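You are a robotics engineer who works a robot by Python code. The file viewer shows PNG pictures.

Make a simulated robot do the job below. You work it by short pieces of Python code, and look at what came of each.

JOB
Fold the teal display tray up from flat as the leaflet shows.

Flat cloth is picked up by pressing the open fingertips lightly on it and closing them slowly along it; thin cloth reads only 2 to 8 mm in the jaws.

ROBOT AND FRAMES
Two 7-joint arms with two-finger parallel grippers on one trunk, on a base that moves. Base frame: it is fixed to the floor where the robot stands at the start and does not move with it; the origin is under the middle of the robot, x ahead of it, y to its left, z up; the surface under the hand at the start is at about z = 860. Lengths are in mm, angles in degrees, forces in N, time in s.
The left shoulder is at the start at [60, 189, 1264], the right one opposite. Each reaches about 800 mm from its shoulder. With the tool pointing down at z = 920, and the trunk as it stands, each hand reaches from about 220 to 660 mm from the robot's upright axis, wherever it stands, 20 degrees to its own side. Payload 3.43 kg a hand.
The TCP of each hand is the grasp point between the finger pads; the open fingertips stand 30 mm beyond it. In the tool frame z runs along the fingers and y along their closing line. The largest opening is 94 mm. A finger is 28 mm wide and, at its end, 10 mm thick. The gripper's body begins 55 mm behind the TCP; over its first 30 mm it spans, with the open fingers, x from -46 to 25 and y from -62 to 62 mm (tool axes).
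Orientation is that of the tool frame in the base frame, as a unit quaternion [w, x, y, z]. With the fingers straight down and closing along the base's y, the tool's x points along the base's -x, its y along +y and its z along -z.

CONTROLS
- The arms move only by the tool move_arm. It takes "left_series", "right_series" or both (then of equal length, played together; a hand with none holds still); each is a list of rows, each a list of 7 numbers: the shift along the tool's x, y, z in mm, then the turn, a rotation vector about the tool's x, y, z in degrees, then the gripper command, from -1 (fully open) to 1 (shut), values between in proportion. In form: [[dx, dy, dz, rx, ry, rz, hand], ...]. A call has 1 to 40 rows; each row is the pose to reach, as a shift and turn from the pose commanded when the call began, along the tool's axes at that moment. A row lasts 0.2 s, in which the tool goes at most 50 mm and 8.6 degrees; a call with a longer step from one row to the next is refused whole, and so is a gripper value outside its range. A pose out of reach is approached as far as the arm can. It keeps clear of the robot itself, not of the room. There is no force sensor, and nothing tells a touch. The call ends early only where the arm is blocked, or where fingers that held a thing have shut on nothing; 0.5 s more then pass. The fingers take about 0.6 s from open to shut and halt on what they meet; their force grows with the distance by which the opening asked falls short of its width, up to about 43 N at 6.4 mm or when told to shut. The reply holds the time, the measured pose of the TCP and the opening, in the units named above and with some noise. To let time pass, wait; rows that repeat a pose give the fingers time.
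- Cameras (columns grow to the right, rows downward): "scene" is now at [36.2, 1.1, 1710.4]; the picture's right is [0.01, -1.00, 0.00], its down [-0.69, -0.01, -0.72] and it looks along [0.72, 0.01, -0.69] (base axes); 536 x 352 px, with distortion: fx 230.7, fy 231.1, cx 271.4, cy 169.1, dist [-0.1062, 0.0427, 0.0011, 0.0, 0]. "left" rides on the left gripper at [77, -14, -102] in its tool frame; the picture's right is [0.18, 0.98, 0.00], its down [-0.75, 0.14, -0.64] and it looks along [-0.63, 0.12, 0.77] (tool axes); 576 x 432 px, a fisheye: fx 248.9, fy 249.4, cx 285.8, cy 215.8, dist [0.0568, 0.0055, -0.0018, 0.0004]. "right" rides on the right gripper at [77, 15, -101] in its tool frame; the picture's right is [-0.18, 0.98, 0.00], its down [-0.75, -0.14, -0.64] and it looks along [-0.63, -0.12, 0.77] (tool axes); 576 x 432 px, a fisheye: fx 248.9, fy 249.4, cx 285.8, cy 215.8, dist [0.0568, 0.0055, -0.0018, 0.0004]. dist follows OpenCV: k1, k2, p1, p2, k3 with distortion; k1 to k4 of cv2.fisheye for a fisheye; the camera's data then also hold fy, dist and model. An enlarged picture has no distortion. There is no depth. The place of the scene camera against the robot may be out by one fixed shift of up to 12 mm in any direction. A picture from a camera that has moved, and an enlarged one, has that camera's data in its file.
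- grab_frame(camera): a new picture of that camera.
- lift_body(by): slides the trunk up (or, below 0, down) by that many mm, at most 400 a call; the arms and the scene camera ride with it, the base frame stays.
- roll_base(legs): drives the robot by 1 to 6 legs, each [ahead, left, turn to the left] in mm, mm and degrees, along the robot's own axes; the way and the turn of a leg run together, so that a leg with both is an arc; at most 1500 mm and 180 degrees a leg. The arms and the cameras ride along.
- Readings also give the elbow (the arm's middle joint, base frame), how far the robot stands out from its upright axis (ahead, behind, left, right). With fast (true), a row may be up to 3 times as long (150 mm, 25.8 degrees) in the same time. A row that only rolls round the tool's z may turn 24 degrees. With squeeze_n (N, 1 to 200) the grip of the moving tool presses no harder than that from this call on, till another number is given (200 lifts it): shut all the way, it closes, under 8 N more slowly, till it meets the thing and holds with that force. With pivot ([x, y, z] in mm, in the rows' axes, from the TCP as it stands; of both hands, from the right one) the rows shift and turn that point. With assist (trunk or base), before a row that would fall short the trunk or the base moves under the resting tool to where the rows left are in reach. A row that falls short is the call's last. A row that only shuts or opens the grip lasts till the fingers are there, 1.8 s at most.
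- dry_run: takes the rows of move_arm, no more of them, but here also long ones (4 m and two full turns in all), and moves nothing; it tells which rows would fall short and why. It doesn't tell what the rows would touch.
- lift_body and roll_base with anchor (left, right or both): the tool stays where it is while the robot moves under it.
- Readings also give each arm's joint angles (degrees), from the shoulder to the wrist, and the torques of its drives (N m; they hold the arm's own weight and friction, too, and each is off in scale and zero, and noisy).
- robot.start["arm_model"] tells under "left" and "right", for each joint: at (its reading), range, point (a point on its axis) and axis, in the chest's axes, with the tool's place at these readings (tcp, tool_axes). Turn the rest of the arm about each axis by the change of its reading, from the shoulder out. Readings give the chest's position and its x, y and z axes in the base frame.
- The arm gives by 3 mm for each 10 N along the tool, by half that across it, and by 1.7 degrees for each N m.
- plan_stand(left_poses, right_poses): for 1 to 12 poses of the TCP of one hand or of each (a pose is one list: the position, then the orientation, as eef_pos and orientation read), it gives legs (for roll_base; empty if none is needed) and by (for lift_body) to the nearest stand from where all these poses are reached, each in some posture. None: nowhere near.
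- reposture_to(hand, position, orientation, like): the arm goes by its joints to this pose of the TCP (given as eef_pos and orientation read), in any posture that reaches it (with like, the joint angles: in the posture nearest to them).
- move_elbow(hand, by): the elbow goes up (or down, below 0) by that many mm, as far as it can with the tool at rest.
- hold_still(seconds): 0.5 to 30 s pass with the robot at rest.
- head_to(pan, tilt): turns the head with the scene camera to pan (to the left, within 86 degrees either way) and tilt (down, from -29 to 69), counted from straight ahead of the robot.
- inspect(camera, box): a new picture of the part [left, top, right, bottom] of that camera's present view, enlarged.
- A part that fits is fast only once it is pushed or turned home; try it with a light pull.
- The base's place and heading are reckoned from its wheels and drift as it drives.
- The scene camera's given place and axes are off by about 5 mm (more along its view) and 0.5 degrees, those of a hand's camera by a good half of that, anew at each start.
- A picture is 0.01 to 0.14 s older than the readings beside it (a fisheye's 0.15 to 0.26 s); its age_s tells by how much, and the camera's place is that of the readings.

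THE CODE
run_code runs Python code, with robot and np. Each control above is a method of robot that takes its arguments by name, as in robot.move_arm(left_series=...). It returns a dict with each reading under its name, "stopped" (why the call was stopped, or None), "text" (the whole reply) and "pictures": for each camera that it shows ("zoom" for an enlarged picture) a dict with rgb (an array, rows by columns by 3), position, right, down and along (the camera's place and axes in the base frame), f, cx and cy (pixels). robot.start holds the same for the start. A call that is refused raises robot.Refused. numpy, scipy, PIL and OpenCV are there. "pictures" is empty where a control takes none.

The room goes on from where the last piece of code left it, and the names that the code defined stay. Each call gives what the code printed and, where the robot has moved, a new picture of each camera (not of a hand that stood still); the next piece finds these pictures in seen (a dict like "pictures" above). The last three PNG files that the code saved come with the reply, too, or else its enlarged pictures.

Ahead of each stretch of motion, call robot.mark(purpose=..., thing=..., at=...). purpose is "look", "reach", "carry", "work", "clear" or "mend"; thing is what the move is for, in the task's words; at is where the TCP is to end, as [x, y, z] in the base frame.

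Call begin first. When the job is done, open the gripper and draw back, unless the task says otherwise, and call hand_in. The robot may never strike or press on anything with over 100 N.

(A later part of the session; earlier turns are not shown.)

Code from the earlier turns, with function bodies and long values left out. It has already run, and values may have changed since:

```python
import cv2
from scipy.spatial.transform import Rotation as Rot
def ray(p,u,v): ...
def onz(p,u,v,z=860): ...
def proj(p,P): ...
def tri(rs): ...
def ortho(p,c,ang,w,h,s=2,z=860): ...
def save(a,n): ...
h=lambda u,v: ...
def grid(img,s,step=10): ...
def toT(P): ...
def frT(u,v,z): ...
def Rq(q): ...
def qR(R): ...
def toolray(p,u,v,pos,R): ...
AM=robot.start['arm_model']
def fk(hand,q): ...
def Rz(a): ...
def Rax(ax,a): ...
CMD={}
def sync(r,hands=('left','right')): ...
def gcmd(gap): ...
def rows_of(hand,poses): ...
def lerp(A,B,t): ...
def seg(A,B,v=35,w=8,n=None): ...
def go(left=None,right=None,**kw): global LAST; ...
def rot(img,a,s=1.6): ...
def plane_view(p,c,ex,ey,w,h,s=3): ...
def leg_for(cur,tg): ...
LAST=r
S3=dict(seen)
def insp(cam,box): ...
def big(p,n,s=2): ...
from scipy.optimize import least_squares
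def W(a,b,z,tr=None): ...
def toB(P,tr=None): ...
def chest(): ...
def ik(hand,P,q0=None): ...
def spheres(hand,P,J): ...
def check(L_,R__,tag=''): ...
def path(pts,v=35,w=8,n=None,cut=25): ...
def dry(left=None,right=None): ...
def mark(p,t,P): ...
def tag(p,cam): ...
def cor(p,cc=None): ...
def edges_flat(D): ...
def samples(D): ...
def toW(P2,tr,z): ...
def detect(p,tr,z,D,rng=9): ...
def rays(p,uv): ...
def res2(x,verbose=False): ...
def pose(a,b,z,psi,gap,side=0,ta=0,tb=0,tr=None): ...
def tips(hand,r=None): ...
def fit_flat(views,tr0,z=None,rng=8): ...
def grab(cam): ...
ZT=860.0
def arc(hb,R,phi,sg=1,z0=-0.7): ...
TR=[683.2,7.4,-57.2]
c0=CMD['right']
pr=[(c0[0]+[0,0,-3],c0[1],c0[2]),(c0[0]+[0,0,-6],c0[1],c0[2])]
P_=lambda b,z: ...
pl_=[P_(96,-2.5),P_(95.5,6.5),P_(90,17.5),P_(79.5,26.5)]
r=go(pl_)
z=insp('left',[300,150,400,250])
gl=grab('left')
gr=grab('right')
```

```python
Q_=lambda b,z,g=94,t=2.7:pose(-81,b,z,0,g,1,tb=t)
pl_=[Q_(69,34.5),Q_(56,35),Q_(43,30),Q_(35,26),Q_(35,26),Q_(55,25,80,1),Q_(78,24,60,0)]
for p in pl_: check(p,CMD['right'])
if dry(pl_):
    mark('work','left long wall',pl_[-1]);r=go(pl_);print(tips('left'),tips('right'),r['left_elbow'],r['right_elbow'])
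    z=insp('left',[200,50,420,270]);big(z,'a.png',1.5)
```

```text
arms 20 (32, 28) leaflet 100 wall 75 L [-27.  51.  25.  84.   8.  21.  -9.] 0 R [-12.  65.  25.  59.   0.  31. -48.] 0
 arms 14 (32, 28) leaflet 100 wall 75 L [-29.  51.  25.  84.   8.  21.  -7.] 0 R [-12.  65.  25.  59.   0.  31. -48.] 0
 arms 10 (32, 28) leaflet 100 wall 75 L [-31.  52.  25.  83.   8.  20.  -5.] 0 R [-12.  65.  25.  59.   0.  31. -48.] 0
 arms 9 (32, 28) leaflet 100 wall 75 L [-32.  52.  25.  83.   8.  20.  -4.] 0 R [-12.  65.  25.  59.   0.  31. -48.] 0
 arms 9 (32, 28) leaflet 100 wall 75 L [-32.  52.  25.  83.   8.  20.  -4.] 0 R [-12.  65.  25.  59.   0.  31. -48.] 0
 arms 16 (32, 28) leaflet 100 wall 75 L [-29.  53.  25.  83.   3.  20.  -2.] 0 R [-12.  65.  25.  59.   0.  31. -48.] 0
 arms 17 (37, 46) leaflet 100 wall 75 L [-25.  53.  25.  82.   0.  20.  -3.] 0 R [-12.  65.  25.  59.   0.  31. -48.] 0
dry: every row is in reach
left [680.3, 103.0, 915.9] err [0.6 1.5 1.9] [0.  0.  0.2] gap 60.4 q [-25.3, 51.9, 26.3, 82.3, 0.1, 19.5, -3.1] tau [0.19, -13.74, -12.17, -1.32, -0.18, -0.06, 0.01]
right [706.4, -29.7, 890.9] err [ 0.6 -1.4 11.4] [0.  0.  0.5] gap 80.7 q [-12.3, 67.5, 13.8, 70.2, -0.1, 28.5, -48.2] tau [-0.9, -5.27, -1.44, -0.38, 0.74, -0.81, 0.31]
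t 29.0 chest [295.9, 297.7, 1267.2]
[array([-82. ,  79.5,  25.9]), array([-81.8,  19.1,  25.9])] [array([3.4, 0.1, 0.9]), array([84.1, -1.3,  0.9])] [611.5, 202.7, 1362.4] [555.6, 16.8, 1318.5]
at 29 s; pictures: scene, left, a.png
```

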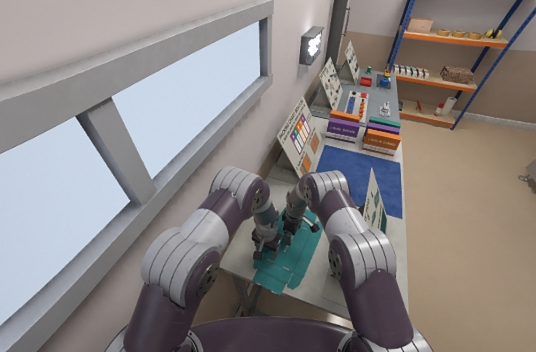

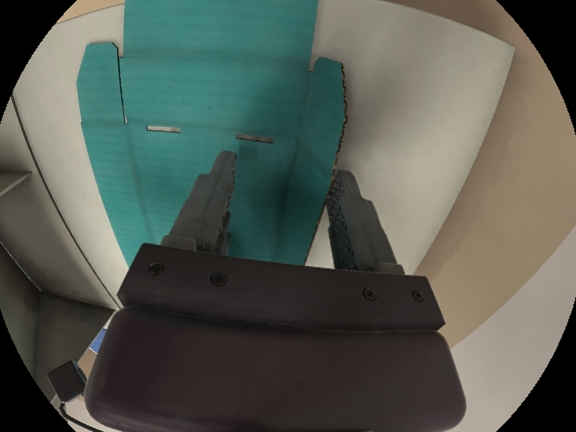

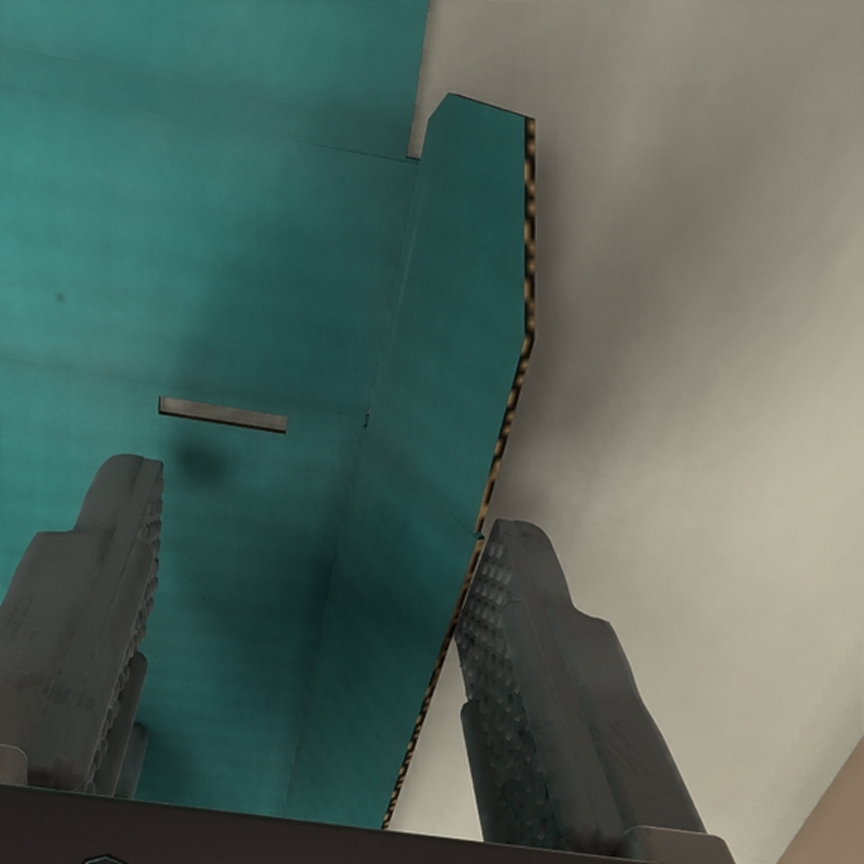

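```python
HB=60.5;HA=99.3
def wallpt(sb,phi,a,hh,n=0):
    c,s=np.cos(np.radians(phi)),np.sin(np.radians(phi))
    return np.array([a,sb*(HB+hh*c-n*s),1.2+hh*s+n*c])
def earpt(sa,sb,phi,e_ang,e,hh):
    return wallpt(sb,phi,sa*(97.5+e*np.cos(np.radians(e_ang))),hh,e*np.sin(np.radians(e_ang)))
def endpts(t1,t2):
    d=lambda t:np.array([np.cos(np.radians(t)),np.sin(np.radians(t))])
    p0=np.array([HA,1.2]);p1=p0+43.8*d(t1);p2=p1+3.8*d(t1+t2/2);p3=p2+43*d(t1+t2);return p0,p1,p2,p3
ST=dict(wL=60,wR=0,eNL=0,eNR=0,eFL=0,eFR=0,N1=0,N2=0,F1=0,F2=0)
def polys(S):
    out=[[(-HA,-HB,1.6),(HA,-HB,1.6),(HA,HB,1.6),(-HA,HB,1.6)]]
    for sb,k in ((1,'L'),(-1,'R')):
        ph=S['w'+k];out.append([wallpt(sb,ph,a,hh) for a,hh in ((-98,0),(-98,43),(98,43),(98,0))])
        for sa,m in ((-1,'N'),(1,'F')):
            out.append([earpt(sa,sb,ph,S['e'+m+k],e,hh) for e,hh in ((0,2),(52,2),(56,6),(56,26),(31,39.5),(0,41.5))])
            out.append([(sa*a,sb*b,1.6) for a,b in ((93.2,18.7),(96.8,18.7),(96.8,43.7),(93.2,43.7))])
    for sa,m in ((-1,'N'),(1,'F')):
        p0,p1,p2,p3=endpts(S[m+'1'],S[m+'2'])
        out.append([(sa*p[0],b,p[1]) for p,b in ((p0,61),(p1,61),(p1,-61),(p0,-61))])
        out.append([(sa*p[0],b,p[1]) for p,b in ((p2,58),(p3,55),(p3,-55),(p2,-58))])
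    return out
def overlay(p,name,S=None,tr=None,s=1.8):
    im=cv2.resize(p['rgb'],None,fx=s,fy=s,interpolation=cv2.INTER_CUBIC);q=cor(p)
    for pg in polys(S or ST):
        P=np.array([W(*v,tr=tr) for v in pg]);P=np.vstack([a+(b-a)*t for a,b in zip(P,np.roll(P,-1,0)) for t in np.linspace(0,1,8)])
        ok=(P-q['position'])@q['along']>(20 if p.get('model')!='fisheye' else -1e9)
        uv=(proj(q,P[ok])+.5)*s-.5
        if len(uv): cv2.polylines(im,[np.int32(np.clip(uv,-5e4,5e4)*16)],False,(255,40,40),1,cv2.LINE_AA,4)
    save(im,name)
def px(u,v,s): return (u+.5)/s-.5,(v+.5)/s-.5
def fitpts(obs,free,tr0=None,freetr=True):
    """obs: (picture,(u,v),function(S)->tray point)"""
    tr0=list(tr0 or TR)
    def f(x):
        S=dict(ST);S.update(zip(free,x[3:]));tr=list(x[:3]) if freetr else tr0;o=[]
        for p,uv,fn in obs:
            o_,d=ray(cor(p),*uv);o.append(np.cross(W(*fn(S),tr=tr)-o_,d))
        return np.r_[np.concatenate(o),0.01*(x[:3]-tr0)]
    s=least_squares(f,np.r_[tr0,[ST[k] for k in free]])
    print('fit',s.x.round(2).tolist(),'res',np.linalg.norm(s.fun[:-3].reshape(-1,3),axis=1));return s.x
gl=grab('left');gr=grab('right');print(fit_flat([gr],[680,6,-55.8],rng=4),fit_flat([gl],[680,6,-55.8],rng=4))
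x=fitpts([(z,px(159,397,1.5),lambda S:(-96.8,18.7,1.6)),(z,px(287,434,1.5),lambda S:(-93.2,43.7,1.6)),(gl,(127,124),lambda S:(-98,-61.5,1.6)),
 (z,px(477,536,1.5),lambda S:wallpt(1,S['wL'],-98,43)),(z,px(383,825,1.5),lambda S:wallpt(1,S['wL'],S['F2'],43))],['wL','F2'])
TR=[float(v) for v in x[:3]];ST['wL']=x[3];overlay(z,'a.png',s=1.5)
```

```text
([679.87, 6.94, -55.68], 24, 0.36) ([683.71, 5.5, -55.73], 33, 0.41)
fit [684.46, 6.5, -55.31, 69.43, -23.73] res [0.6 0.1 0.7 0.2 0.2]
at 29 s; pictures: a.png
```

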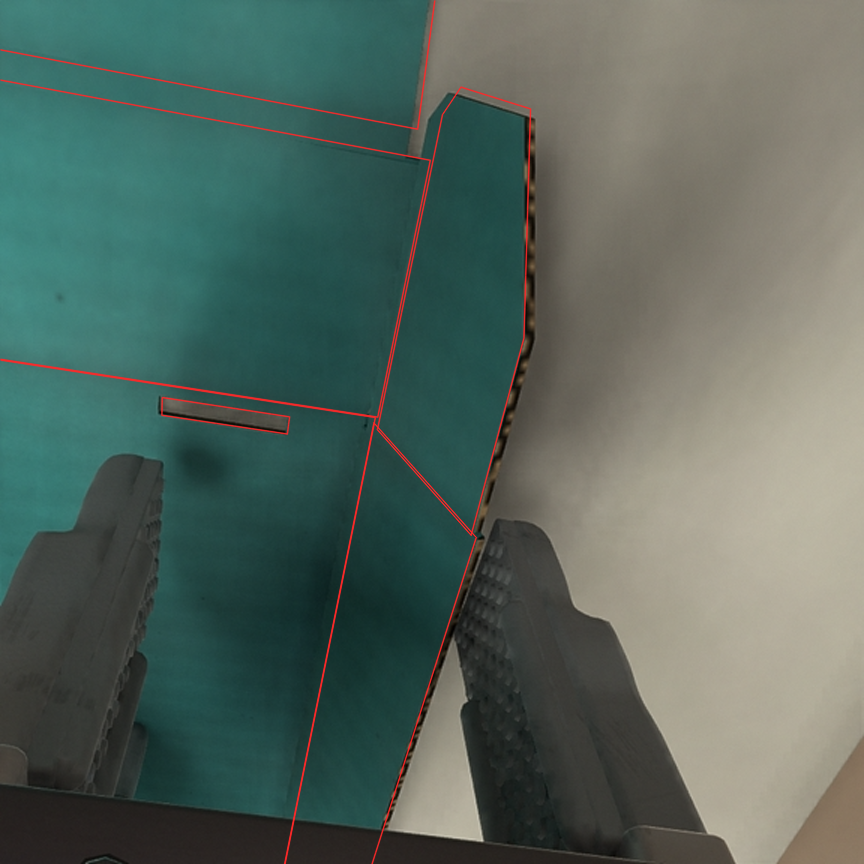

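```python
def ik(hand,P,q0=None):
    cp,cR=chest();q0=np.array(LAST[hand+'_joint angles'] if q0 is None else q0,float)
    p=cR.T@(P[0]-cp);R=cR.T@P[1];rg=np.array(AM[hand]['range'],float)
    def f(q):
        t,Rr,_=fk(hand,q);return np.r_[t-p,3*Rot.from_matrix(R.T@Rr).as_rotvec(degrees=True),0.02*(q[2]-q0[2])]
    s=least_squares(f,np.clip(q0,rg[:,0]+.1,rg[:,1]-.1),bounds=(rg[:,0],rg[:,1]))
    return s.x,np.linalg.norm(s.fun[:6]),[cp+cR@x for x in fk(hand,s.x)[2]]
o_,d=ray(cor(tag(S3['right'],'right')),222,37);o2,d2=ray(cor(tag(S3['scene'],'scene')),353,270)
print('leaflet top',toT(tri([(o_,d),(o2,d2)])[0]))
zz=insp('scene',[325,160,405,300]);big(zz,'a.png',1.5)
for (u,v,an) in ((155,470,-84),(140,470,-84),(140,475,-92)):
    c=frT(u,v,0);tr=[c[0],c[1],an];print(u,v,an,'corners',[toT(W(a,b,0,tr))[:2] for a,b in ((-100,-61),(-81,-110),(-192,0),(190,-55),(154,-87),(128,-100))])
    hold=pose(42,0,2,90,80,tr=tr)
    check(pose(-81,-107,0,0,94,-1,tb=-2.7,tr=tr),hold,'wallR0')
    check(pose(-81,-35,18,0,40,-1,tb=0,tr=tr),hold,'wallR1')
    check(pose(-140,-75,8,0,94,-1,tr=tr),hold,'earNR')
    check(pose(-140,75,8,0,94,1,tr=tr),hold,'earNL')
    check(pose(-196,0,0,90,40,1,ta=-3,tr=tr),hold,'near0')
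    check(pose(-60,0,2,0,60,tr=tr),pose(196,0,0,90,60,-1,ta=3,tr=tr),'far0')
    check(pose(-60,0,2,0,60,tr=tr),pose(135,85,8,90,0,tr=tr),'farEarL')
    check(pose(-60,0,2,0,60,tr=tr),pose(135,-85,8,90,0,tr=tr),'farEarR')
```

```text
leaflet top [  30.2  255.8 1122.7]
155 470 -84 corners [array([ 38. , 476.6]), array([ 25.9, 425.5]), array([ -3., 579.]), array([280.2, 316.8]), array([232.4, 310.9]), array([203.6, 315. ])]
wallR0 arms 6 (41, 46) leaflet 107 wall 74 L [-36.  53.  26.  92. -17.   9.  -3.] 0 R [-13.  64.  14.  81.  -0.  21. -21.] 0
wallR1 arms 8 (41, 41) leaflet 107 wall 74 L [-28.  52.  26.  88.   0.  15. -27.] 0 R [-13.  64.  14.  81.  -0.  21. -21.] 0
earNR arms 60 (23, 20) leaflet 107 wall 74 L [-26.  50.  26. 101.   2.   2. -32.] 0 R [-13.  64.  14.  81.  -0.  21. -21.] 0
earNL arms 64 (39, 41) leaflet 107 wall 53 L [-18.  52.  26.  93.   0.   9. -38.] 0 R [-13.  64.  14.  81.  -0.  21. -21.] 0
near0 arms 89 (42, 46) leaflet 107 wall 45 L [ -17.   51.   26.  106.  160.    6. -109.] 0 R [-13.  64.  14.  81.  -0.  21. -21.] 0
far0 arms 110 (23, 15) leaflet 66 wall 74 L [-28.  56.  26.  79.   0.  19. -28.] 0 R [  1.  73.  14.  57.   4.  39. -39.] 0
farEarL arms 58 (28, 21) leaflet 47 wall 74 L [-28.  56.  26.  79.   0.  19. -28.] 0 R [ -8.  84.  13.  28.  -0.  55. -27.] 0
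farEarR arms 77 (37, 41) leaflet 27 wall 74 L [-28.  56.  26.  79.   0.  19. -28.] 0 R [  3.  61.  14.  89.  -0.  16. -38.] 0
140 470 -84 corners [array([ 23. , 476.6]), array([ 10.9, 425.5]), array([-18., 579.]), array([265.2, 316.8]), array([217.4, 310.9]), array([188.6, 315. ])]
wallR0 arms 6 (41, 46) leaflet 105 wall 74 L [-37.  52.  26.  95. -25.   6.   6.] 0 R [-15.  63.  14.  84.  -0.  19. -20.] 0
wallR1 arms 8 (41, 41) leaflet 105 wall 74 L [-29.  51.  26.  91.   0.  12. -27.] 0 R [-15.  63.  14.  84.  -0.  19. -20.] 0
earNR arms 57 (23, 21) leaflet 105 wall 74 L [ -26.   49.   29.  103.  142.    0. -172.] 0 R [-15.  63.  14.  84.  -0.  19. -20.] 0
earNL arms 64 (39, 41) leaflet 105 wall 53 L [-18.  51.  26.  97.   1.   6. -38.] 0 R [-15.  63.  14.  84.  -0.  19. -20.] 0
near0 arms 89 (42, 46) leaflet 105 wall 45 L [ -16.   47.   34.  104.  164.    7. -113.] 0 R [-15.  63.  14.  84.  -0.  19. -20.] 0
far0 arms 109 (23, 15) leaflet 70 wall 74 L [-28.  55.  26.  83.   0.  16. -28.] 0 R [  1.  70.  14.  63.   4.  35. -39.] 0
farEarL arms 59 (23, 15) leaflet 62 wall 74 L [-28.  55.  26.  83.   0.  16. -28.] 0 R [ -8.  79.  14.  38.  -0.  49. -26.] 0
farEarR arms 77 (37, 41) leaflet 12 wall 74 L [-28.  55.  26.  83.   0.  16. -28.] 0 R [  3.  60.  14.  93.  -0.  13. -37.] 0
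140 475 -92 corners [array([ 25.1, 497.8]), array([  5.9, 448.9]), array([ -1.3, 605. ]), array([242.6, 305.9]), array([194.5, 306.7]), array([166.5, 314.8])]
wallR0 arms 6 (41, 46) leaflet 110 wall 74 L [-34.  52.  26.  96. -31.   4.   1.] 0 R [-15.  63.  14.  85.  -0.  18. -12.] 0
wallR1 arms 8 (41, 41) leaflet 110 wall 74 L [-26.  51.  26.  91.   0.  12. -38.] 0 R [-15.  63.  14.  85.  -0.  18. -12.] 0
earNR arms 64 (40, 46) leaflet 110 wall 68 L [-22.  50.  26. 103.   5.   1. -46.] 0 R [-15.  63.  14.  85.  -0.  18. -12.] 0
earNL arms 64 (39, 41) leaflet 110 wall 26 L [-15.  52.  26.  93.   0.   9. -49.] 0 R [-15.  63.  14.  85.  -0.  18. -12.] 0
near0 arms 89 (37, 41) leaflet 110 wall 18 L [ -12.   51.   26.  105.  149.    5. -111.] 0 R [-15.  63.  14.  85.  -0.  18. -12.] 0
far0 arms 114 (40, 41) leaflet 59 wall 74 L [-26.  56.  26.  82.   0.  17. -37.] 0 R [  2.  68.  14.  70.   5.  30. -33.] 0
farEarL arms 75 (23, 15) leaflet 68 wall 74 L [-26.  56.  26.  82.   0.  17. -37.] 0 R [ -7.  77.  14.  45.  -0.  45. -20.] 0
farEarR arms 77 (37, 41) leaflet -6 wall 74 L [-26.  56.  26.  82.   0.  17. -37.] 0 R [  2.  59.  14.  99.  -0.   9. -28.] 0
at 29 s; pictures: a.png
```

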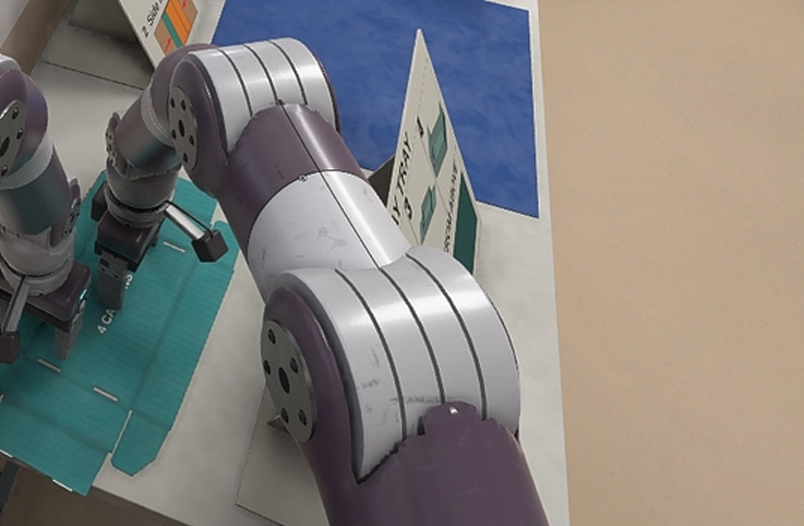

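```python
TR=[683.9,5.8,-55.6]
Q_=lambda b,z,g=60,t=0:pose(-81,b,z,0,g,1,tb=t)
pl_=[Q_(60,27),Q_(43,24),Q_(33.5,17),Q_(33.5,17),Q_(52,24,40),Q_(69,21,20)]
pin=pose(-81,59.3,20,0,0)
mark('work','left long wall',pin);r=go(pl_+[(pin[0],pin[1],gcmd(20)),pin],squeeze_n=20);print(tips('left'),tips('right'))
z=insp('left',[180,50,400,270]);ST['wL']=90;overlay(z,'a.png',s=1.5)
```

```text
left [686.9, 106.2, 910.8] err [-0.2  0.1  0.8] [-0.1 -0.2 -0.3] gap 0.8 q [-24.3, 52.5, 26.6, 81.6, 0.0, 19.1, -3.0] tau [2.27, -13.59, -10.38, -0.46, -0.25, 0.59, 0.26]
right [707.9, -28.9, 891.4] err [ 2.1 -0.6 11.9] [ 0.  -0.1  0.2] gap 80.6 q [-12.3, 67.5, 13.8, 70.2, 0.1, 28.4, -48.0] tau [0.43, -5.43, -0.81, 0.54, 0.3, -0.71, 0.19]
t 32.9 chest [296.0, 297.4, 1267.2]
[array([-81. ,  59.7,  20.8]), array([-81. ,  58.9,  20.8])] [array([2. , 2.3, 1.4]), array([82.5, -1.8,  1.4])]
at 33 s; pictures: scene, left, a.png
```

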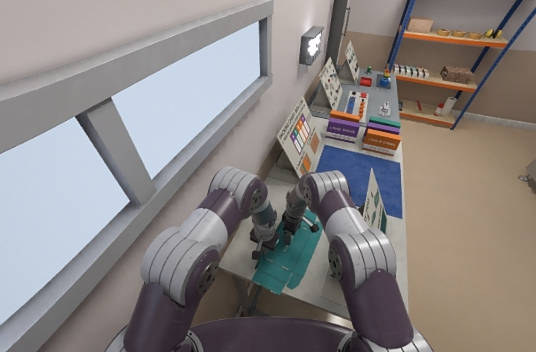

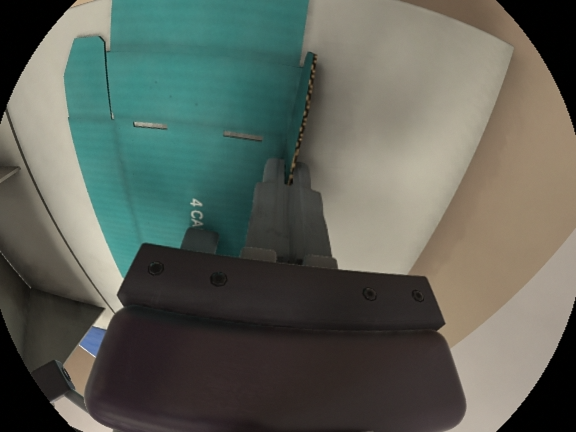

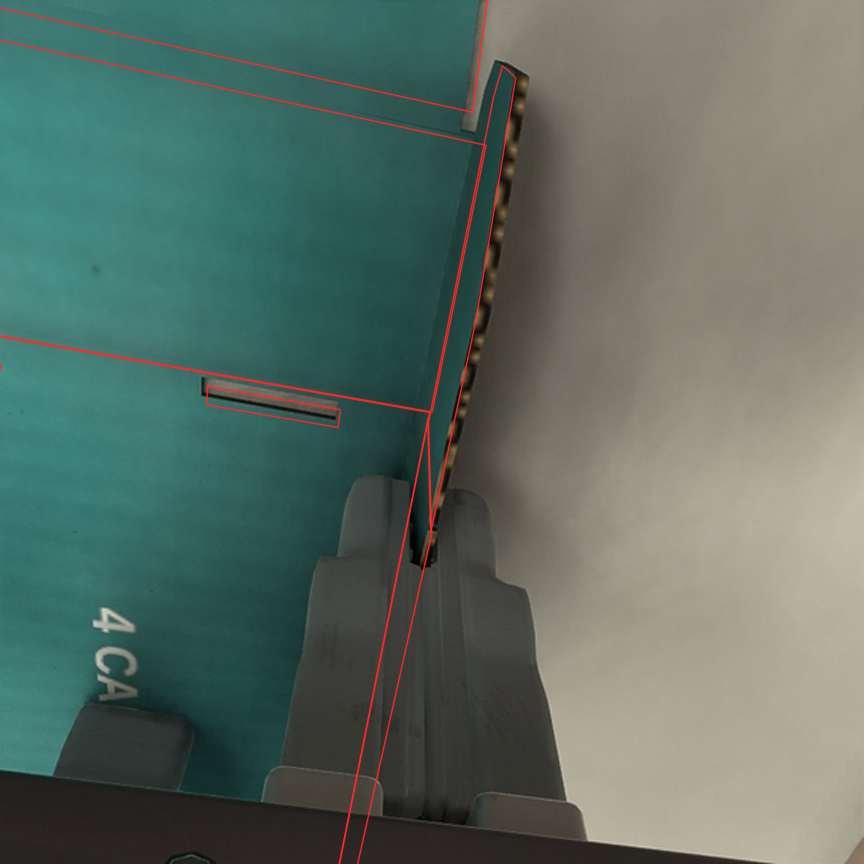

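```python
TR=[682.3,6.8,-55.6]
c=frT(158,474,0);TR2=[float(c[0]),float(c[1]),-83.0];print(TR2,np.hypot(c[0]-694.5,c[1]+10))
def carry(P,tr0,tr1,dz=0): return (W(*toB(P[0],tr0),tr=tr1)+[0,0,dz],Rz(tr1[2]-tr0[2])@P[1],P[2])
L0=CMD['left'];pl_=[L0,L0];pr=[pose(44,0,3,90,80),pose(45,0,9,90,80)]
for t in np.linspace(0,1,8)[1:]:
    t=3*t*t-2*t**3;tr=[TR[i]+(TR2[i]-TR[i])*t for i in range(3)]
    pl_.append(carry(L0,TR,tr,1.5*np.sin(np.pi*t)**.5 if t<1 else 0));pr.append(pose(45,0,9,90,80,tr=tr))
for a_,b_ in list(zip(pl_,pr))[::2]: check(a_,b_)
if dry(pl_,pr):
    mark('carry','teal display tray',pl_[-1]);r=go(pl_,pr);TR=TR2;print(tips('left'),tips('right'))
    gl=grab('left');gr=grab('right');gs=insp('scene',[230,205,325,295])
    for v in (gl,gr,gs): print(fit_flat([v],TR))
    overlay(gs,'a.png');overlay(gl,'b.png')
```

```text
[678.2087935536935, 31.229515770652768, -83.0] 44.331437808384756
 arms 9 (38, 41) leaflet 99 wall 74 L [-24.  53.  27.  81.   0.  20.  -3.] 0 R [-12.  68.  14.  70.  -0.  29. -51.] 0
 arms 8 (38, 41) leaflet 102 wall 74 L [-24.  53.  27.  81.   0.  20.  -5.] 0 R [-12.  67.  14.  71.  -0.  29. -49.] 0
 arms 8 (38, 41) leaflet 104 wall 74 L [-22.  53.  27.  79.   0.  21. -16.] 0 R [-12.  66.  14.  74.  -0.  27. -40.] 0
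 arms 8 (38, 41) leaflet 106 wall 62 L [-20.  54.  27.  77.   0.  22. -29.] 0 R [-13.  64.  14.  78.  -0.  24. -28.] 0
 arms 8 (38, 41) leaflet 108 wall 58 L [-19.  55.  27.  75.   0.  23. -36.] 0 R [-13.  64.  14.  79.  -0.  23. -22.] 0
dry: every row is in reach
left [731.5, 117.2, 911.5] err [ 3.3 -0.   1.5] [-0.3 -0.2  0.2] gap 0.8 q [-18.9, 54.8, 24.7, 78.0, -0.1, 22.2, -35.2] tau [-0.95, -12.19, -11.03, -1.33, -0.33, 0.0, -0.12]
right [683.1, -12.2, 899.1] err [-0.6  1.2  0.1] [-0.1 -0.   0.1] gap 81.0 q [-13.5, 60.9, 18.0, 78.2, 0.1, 22.7, -22.3] tau [0.5, -14.34, -6.95, -3.37, 0.09, -0.02, -0.01]
t 35.2 chest [299.0, 296.2, 1267.1]
[array([-78.7,  63.8,  21.5]), array([-78.7,  63. ,  21.5])] [array([ 3.3, -0.5,  9. ]), array([84.3, -0.4,  9.2])]
([683.37, 30.4, -82.65], 33, 0.3)
([678.32, 32.08, -81.82], 29, 0.7)
([682.38, 30.0, -82.72], 57, 0.13)
at 35 s; pictures: scene, right, left, a.png, b.png
```

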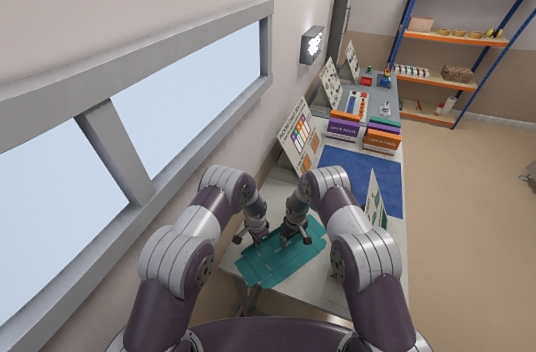

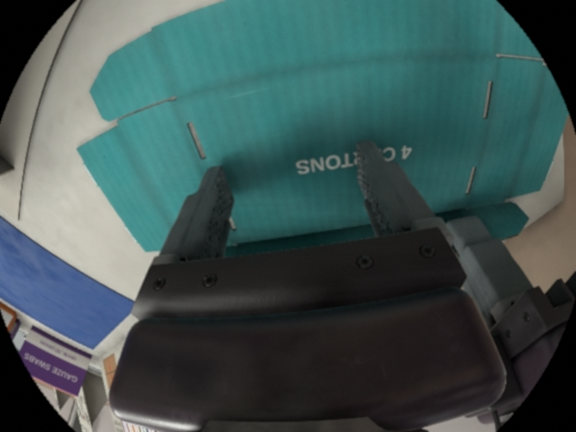

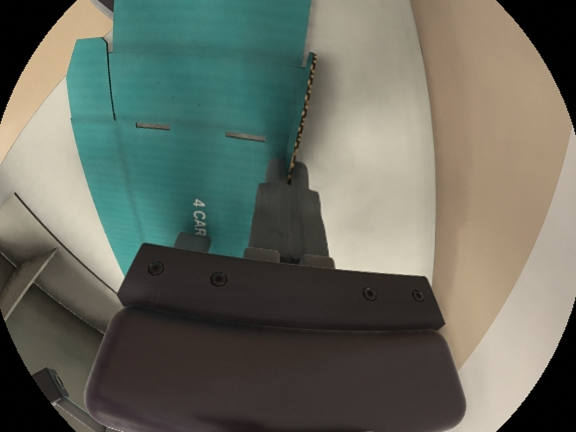

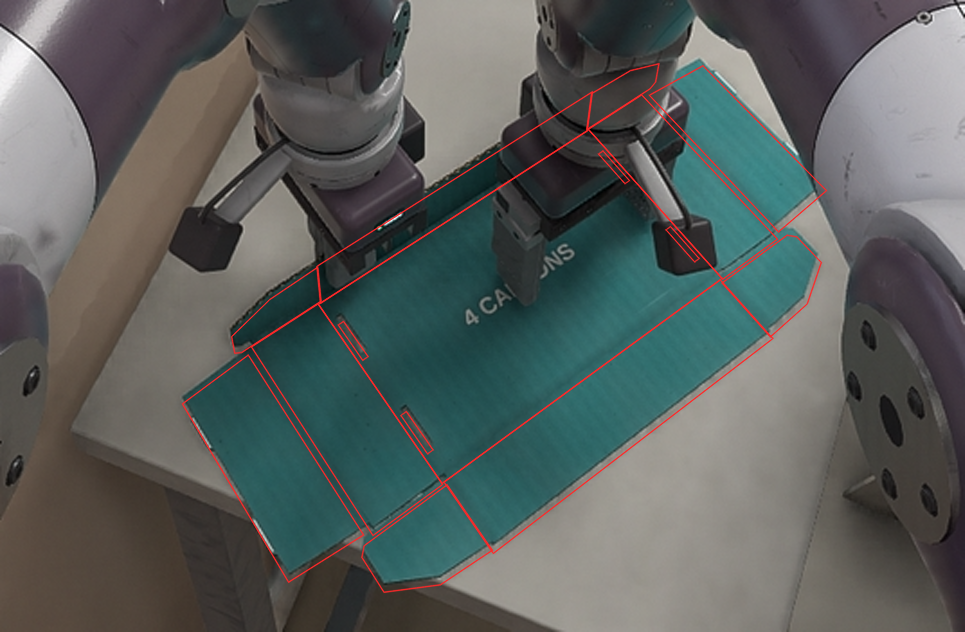

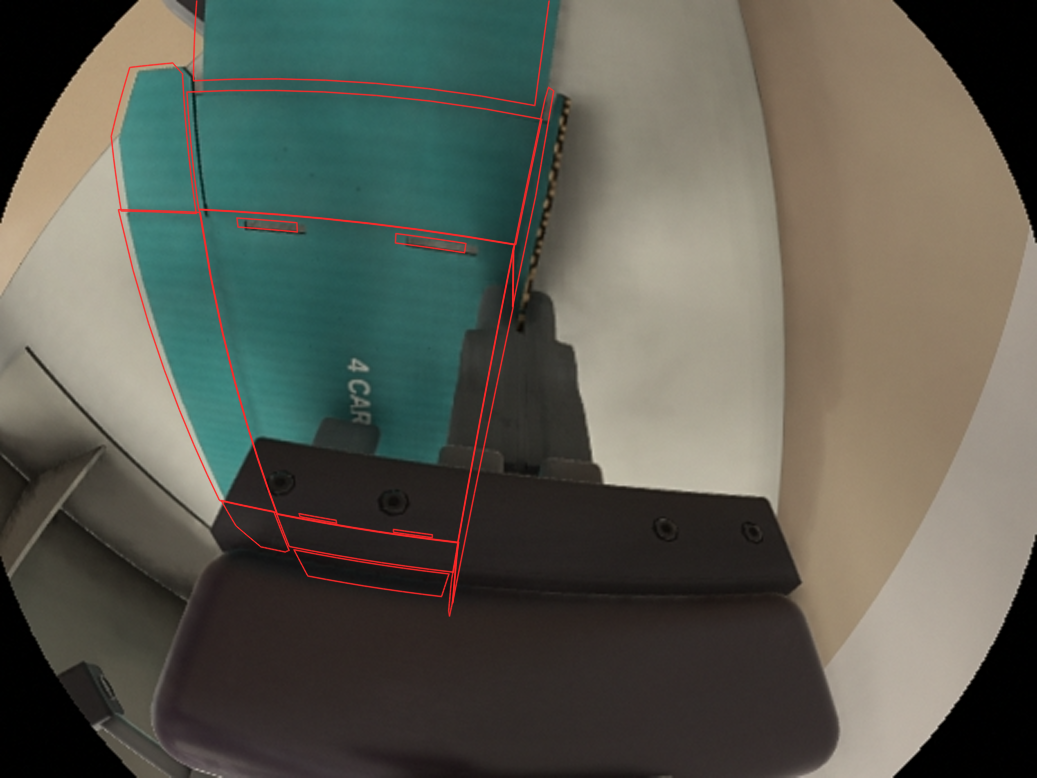

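```python
TR=[682.8,30.2,-82.7]
L0=CMD['left']
pr=[pose(45,-1,0,90,80),pose(45,-1,-6,90,80),pose(45,-1,-11,90,80)]
G_=lambda b,z,g=70,t=-3.2:pose(-82,b,z,0,g,-1,tb=t)
o=(L0[0],L0[1],gcmd(24))
pl_=[L0,o]+path([o,(L0[0]+[0,0,42],L0[1],gcmd(30)),G_(-20,58,50,-1),G_(-110,26),G_(-110,7)],v=38,cut=14)+[G_(-110,-1.5)]
for p in pl_[::2]: check(p,pr[-1])
print([toB(p[0]) for p in pl_])
if dry(pl_,pr):
    mark('reach','right long wall',pl_[-1]);r=go(pl_,pr,squeeze_n=200);print(tips('left'),tips('right'))
    z=insp('left',[170,110,400,270]);save(grid(ortho(cor(z),W(-70,-85,0)[:2],TR[2],100,100,8,ZT+0.5),8),'b.png')
    gl=grab('left');overlay(gl,'a.png')
```

```text
arms 17 (38, 41) leaflet 103 wall 58 L [-19.  55.  25.  78.   0.  22. -35.] 0 R [-13.  65.  18.  74.  -0.  23. -23.] 0
 arms 30 (37, 35) leaflet 103 wall 58 L [-19.  50.  25.  81.  -0.  25. -35.] 0 R [-13.  65.  18.  74.  -0.  23. -23.] 0
 arms 25 (32, 28) leaflet 103 wall 73 L [-26.  46.  25.  91.  -3.  18. -24.] 0 R [-13.  65.  18.  74.  -0.  23. -23.] 0
 arms 8 (23, 15) leaflet 103 wall 73 L [-36.  48.  25.  96. -14.  11.  -4.] 0 R [-13.  65.  18.  74.  -0.  23. -23.] 0
 arms 2 (23, 15) leaflet 103 wall 73 L [-38.  54.  25.  93. -23.   8.   7.] 0 R [-13.  65.  18.  74.  -0.  23. -23.] 0
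[array([-80.6,  56. ,  50. ]), array([-80.6,  56. ,  50. ]), array([-80.6,  55.7,  81.8]), array([-81.3,  28.7,  90.1]), array([-82. ,  -2.6,  85.5]), array([-82. , -32.5,  74.5]), array([-82. , -62.2,  63.4]), array([-82. , -76.7,  38.9]), array([-82. , -76.7,  30.4])]
dry: every row is in reach
left [597.6, 102.2, 893.1] err [1.3 0.4 2.7] [ 0.  -0.1  0.1] gap 69.8 q [-37.5, 48.1, 35.8, 85.1, -17.2, 10.5, 0.5] tau [0.25, -11.12, -9.83, -0.32, -0.16, -0.07, 0.03]
right [687.8, -15.4, 891.0] err [ 0.3 -0.8 12. ] [-0.1 -0.  -0.2] gap 80.9 q [-13.3, 63.6, 17.2, 75.2, 0.1, 23.9, -22.5] tau [-0.19, -4.23, -1.37, -0.95, 0.21, -0.98, -0.01]
t 37.3 chest [294.8, 299.5, 1267.1]
[array([-82.3, -38.8,   5.2]), array([ -82.2, -108.5,    1.1])] [array([ 5.5, -0.7,  0.9]), array([86.4, -1. ,  1.1])]
at 37 s; pictures: scene, right, left, b.png, a.png
```

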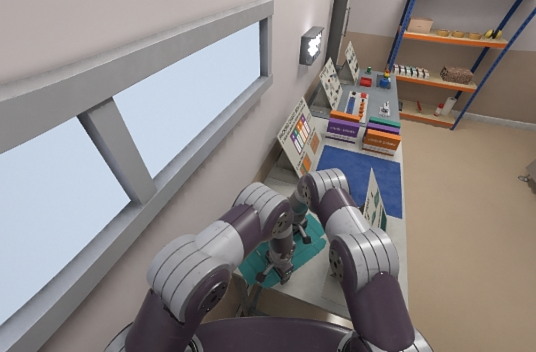

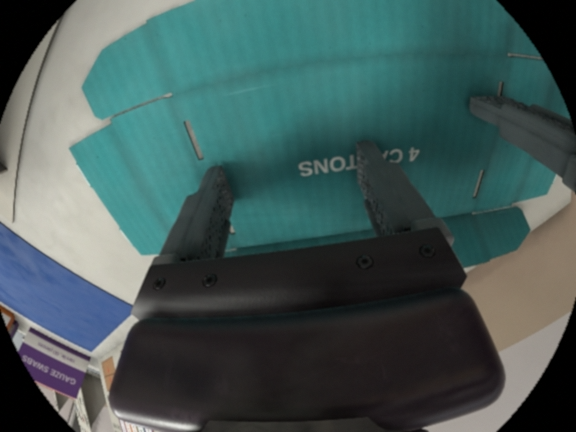

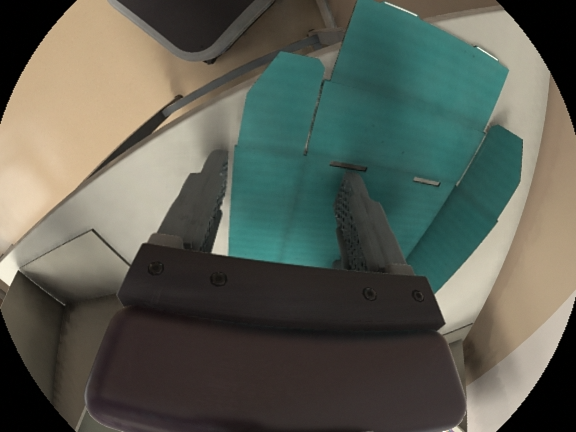

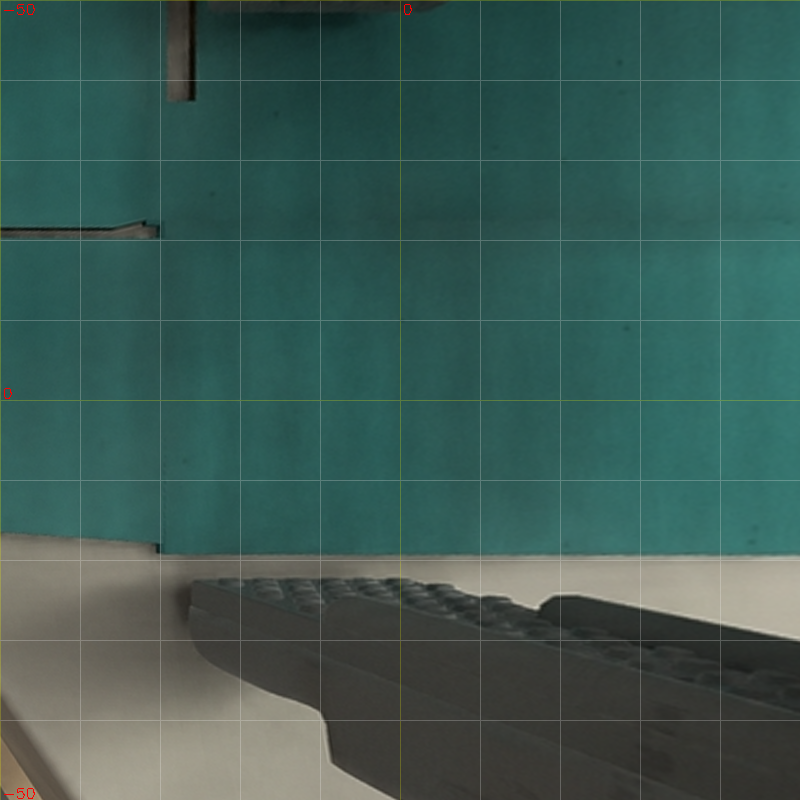

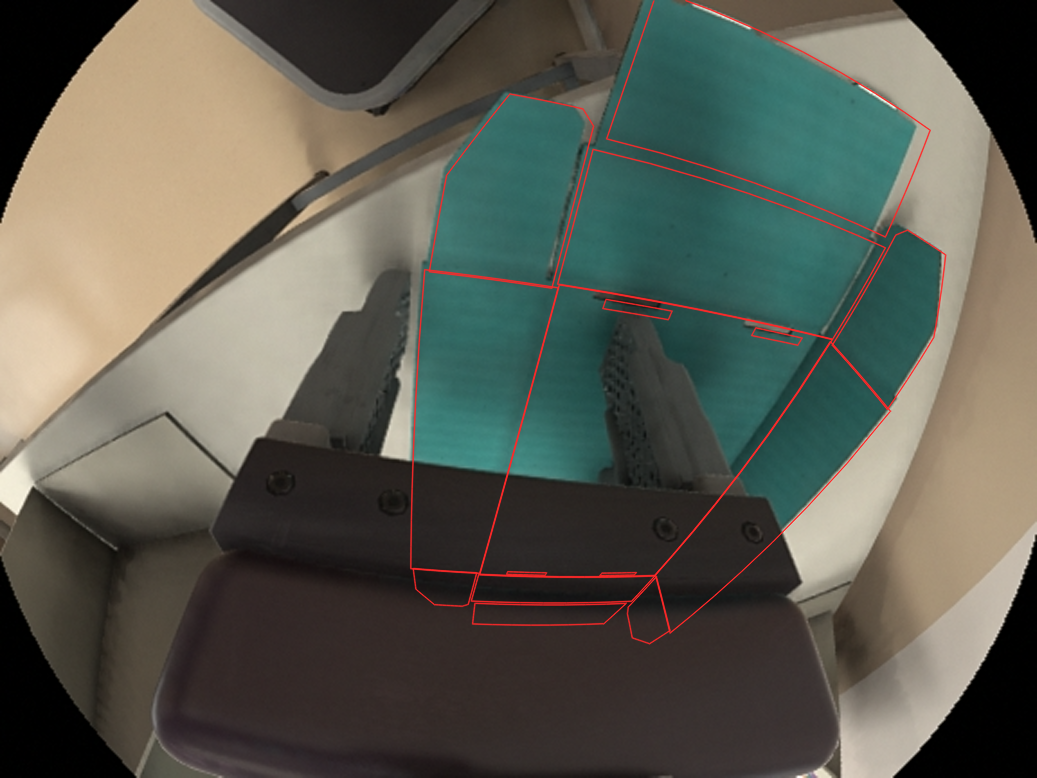

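```python
x=fitpts([(gl,(305.5,154),lambda S:(-98,-61.5,1.6)),(gl,(508,70.5),lambda S:(-190,55,1.6)),(gl,(427,181.5),lambda S:(-95,31.2,1.6)),(gl,(348.5,166),lambda S:(-95,-31.2,1.6)),
 (gl,(497.5,221),lambda S:wallpt(1,S['wL'],-98,43))],['wL']);ST['wL']=x[3]
pl_=[G_(-b,z) for b,z in [(108,-5),(101.3,-4),(100.4,5.5),(95,16.5),(84.8,25.5)]]
if dry(pl_):
    mark('work','right long wall',pl_[-1]);r=go(pl_);print(tips('left'),tips('right'))
    z=insp('left',[170,110,320,260]);big(z,'a.png',1.5)
```

```text
fit [677.22, 31.73, -83.03, 79.6] res [2.5 4.9 1.4 0.6 3. ]
dry: every row is in reach
left [620.6, 107.0, 918.8] err [-0.7  2.   1.4] [-0.  -0.2  0.1] gap 69.9 q [-33.9, 45.2, 33.1, 88.3, -14.0, 12.8, -6.4] tau [-0.58, -12.68, -10.72, -1.13, -0.23, -0.02, 0.04]
right [688.6, -13.9, 891.5] err [ 1.1  0.7 12.5] [ 0.  -0.2 -0.5] gap 80.5 q [-13.3, 63.6, 17.1, 75.2, 0.2, 23.9, -22.2] tau [0.01, -4.23, -0.76, 0.14, -0.13, -0.74, -0.12]
t 38.7 chest [295.5, 297.7, 1266.5]
[array([-84.1, -15.3,  30.9]), array([-84. , -85. ,  26.8])] [array([4.2, 0.6, 1.5]), array([84.7, -0.1,  1.5])]
at 39 s; pictures: scene, left, a.png
```

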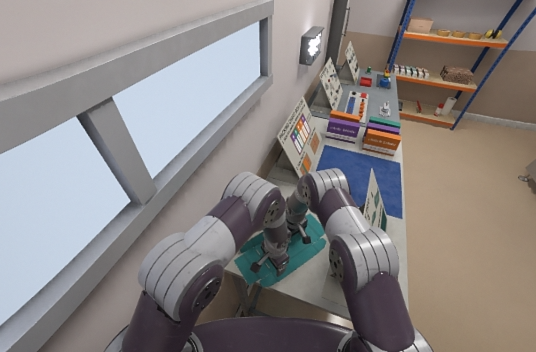

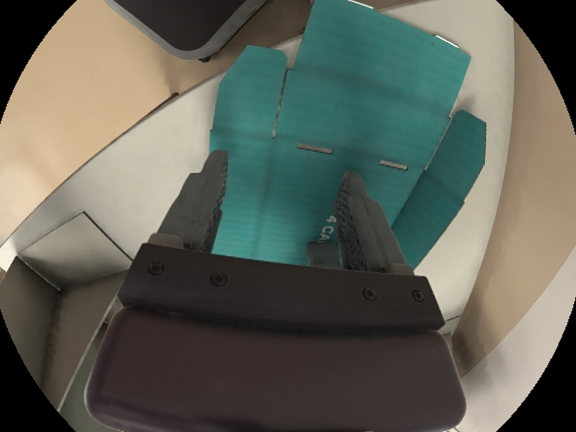

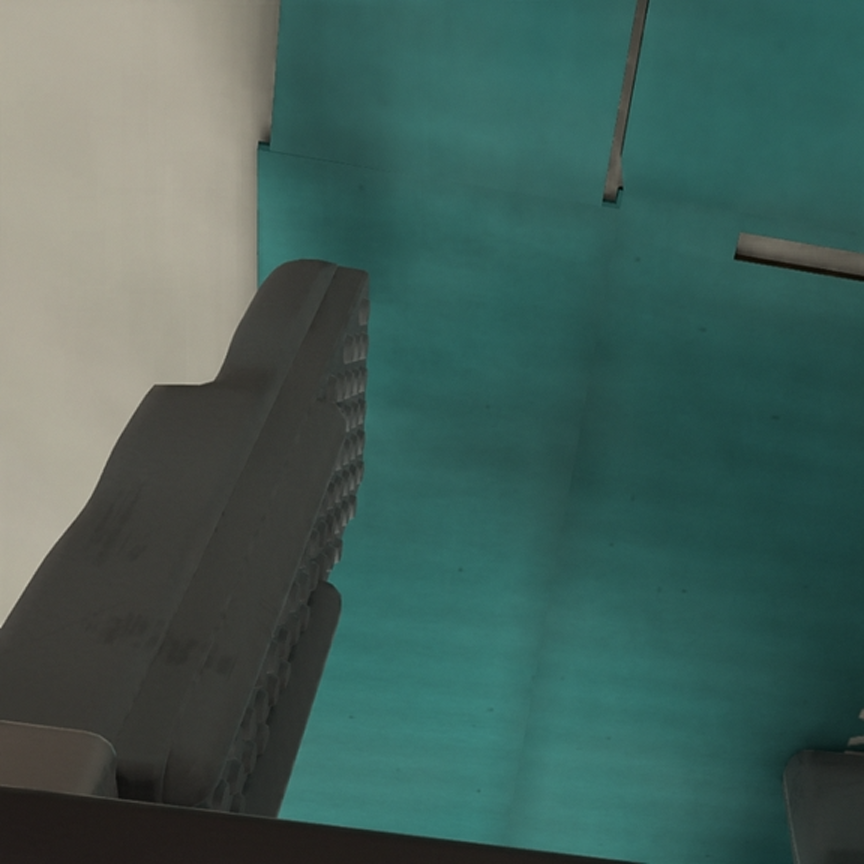

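```python
gl=grab('left');gr=grab('right');gs=insp('scene',[230,205,325,295])
for v in (gl,gr,gs): print(fit_flat([v],TR))
z=insp('left',[190,30,490,270]);save(grid(ortho(cor(z),W(-90,-20,0)[:2],TR[2],200,200,5,ZT+1.6),5),'a.png')
```

```text
([684.62, 30.78, -83.9], 24, 0.24)
([683.42, 31.31, -83.56], 25, 0.35)
([685.32, 29.23, -83.71], 57, 0.1)
at 39 s; pictures: a.png
```

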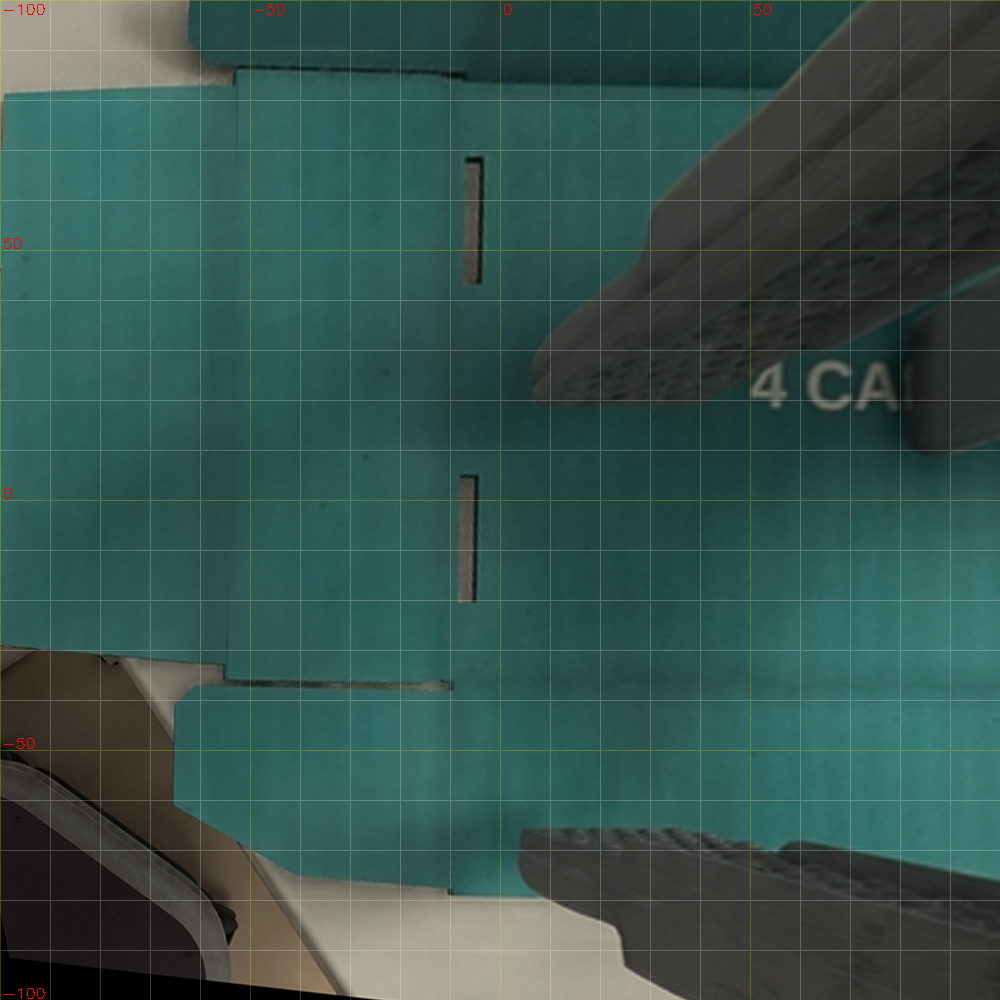

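```python
TR=[684.8,30.3,-83.8]
G_=lambda b,z,g=94,t=-2.5:pose(-82,-b,z,0,g,-1,tb=t)
pl_=[G_(b,z) for b,z in [(101,22),(108,9),(108,0),(106.5,-6),(101,-6),(97.5,-5.5)]]
mark('mend','right long wall',pl_[-1]);r=go(pl_);print(tips('left'),tips('right'))
z=insp('left',[150,120,290,260]);big(z,'a.png',1.5)
z=insp('left',[150,110,400,270]);save(grid(ortho(cor(z),W(-70,-85,0)[:2],TR[2],100,100,8,ZT+0.5),8),'b.png')
```

```text
left [618.1, 107.1, 891.6] err [-6.3  0.9  5.1] [-0.5  1.4  0.1] gap 94.3 q [-32.9, 51.7, 30.1, 87.2, -4.5, 10.5, -17.6] tau [8.85, -10.45, -9.12, -1.82, -0.95, -1.35, -0.18]
right [688.8, -14.1, 891.5] err [ 1.3  0.5 12.5] [ 0.3 -0.7 -0.9] gap 80.5 q [-13.4, 63.9, 17.0, 74.9, 0.5, 23.8, -22.1] tau [1.63, -3.32, 0.36, 2.78, -0.6, 0.28, -0.2]
t 40.4 chest [292.3, 298.3, 1268.2]
[array([-83.5, -10.3,   2.5]), array([ -83.3, -104.6,    0.8])] [array([ 4.2, -0.6,  1.6]), array([84.7, -0.3,  1.4])]
at 40 s; pictures: scene, left, a.png, b.png
```

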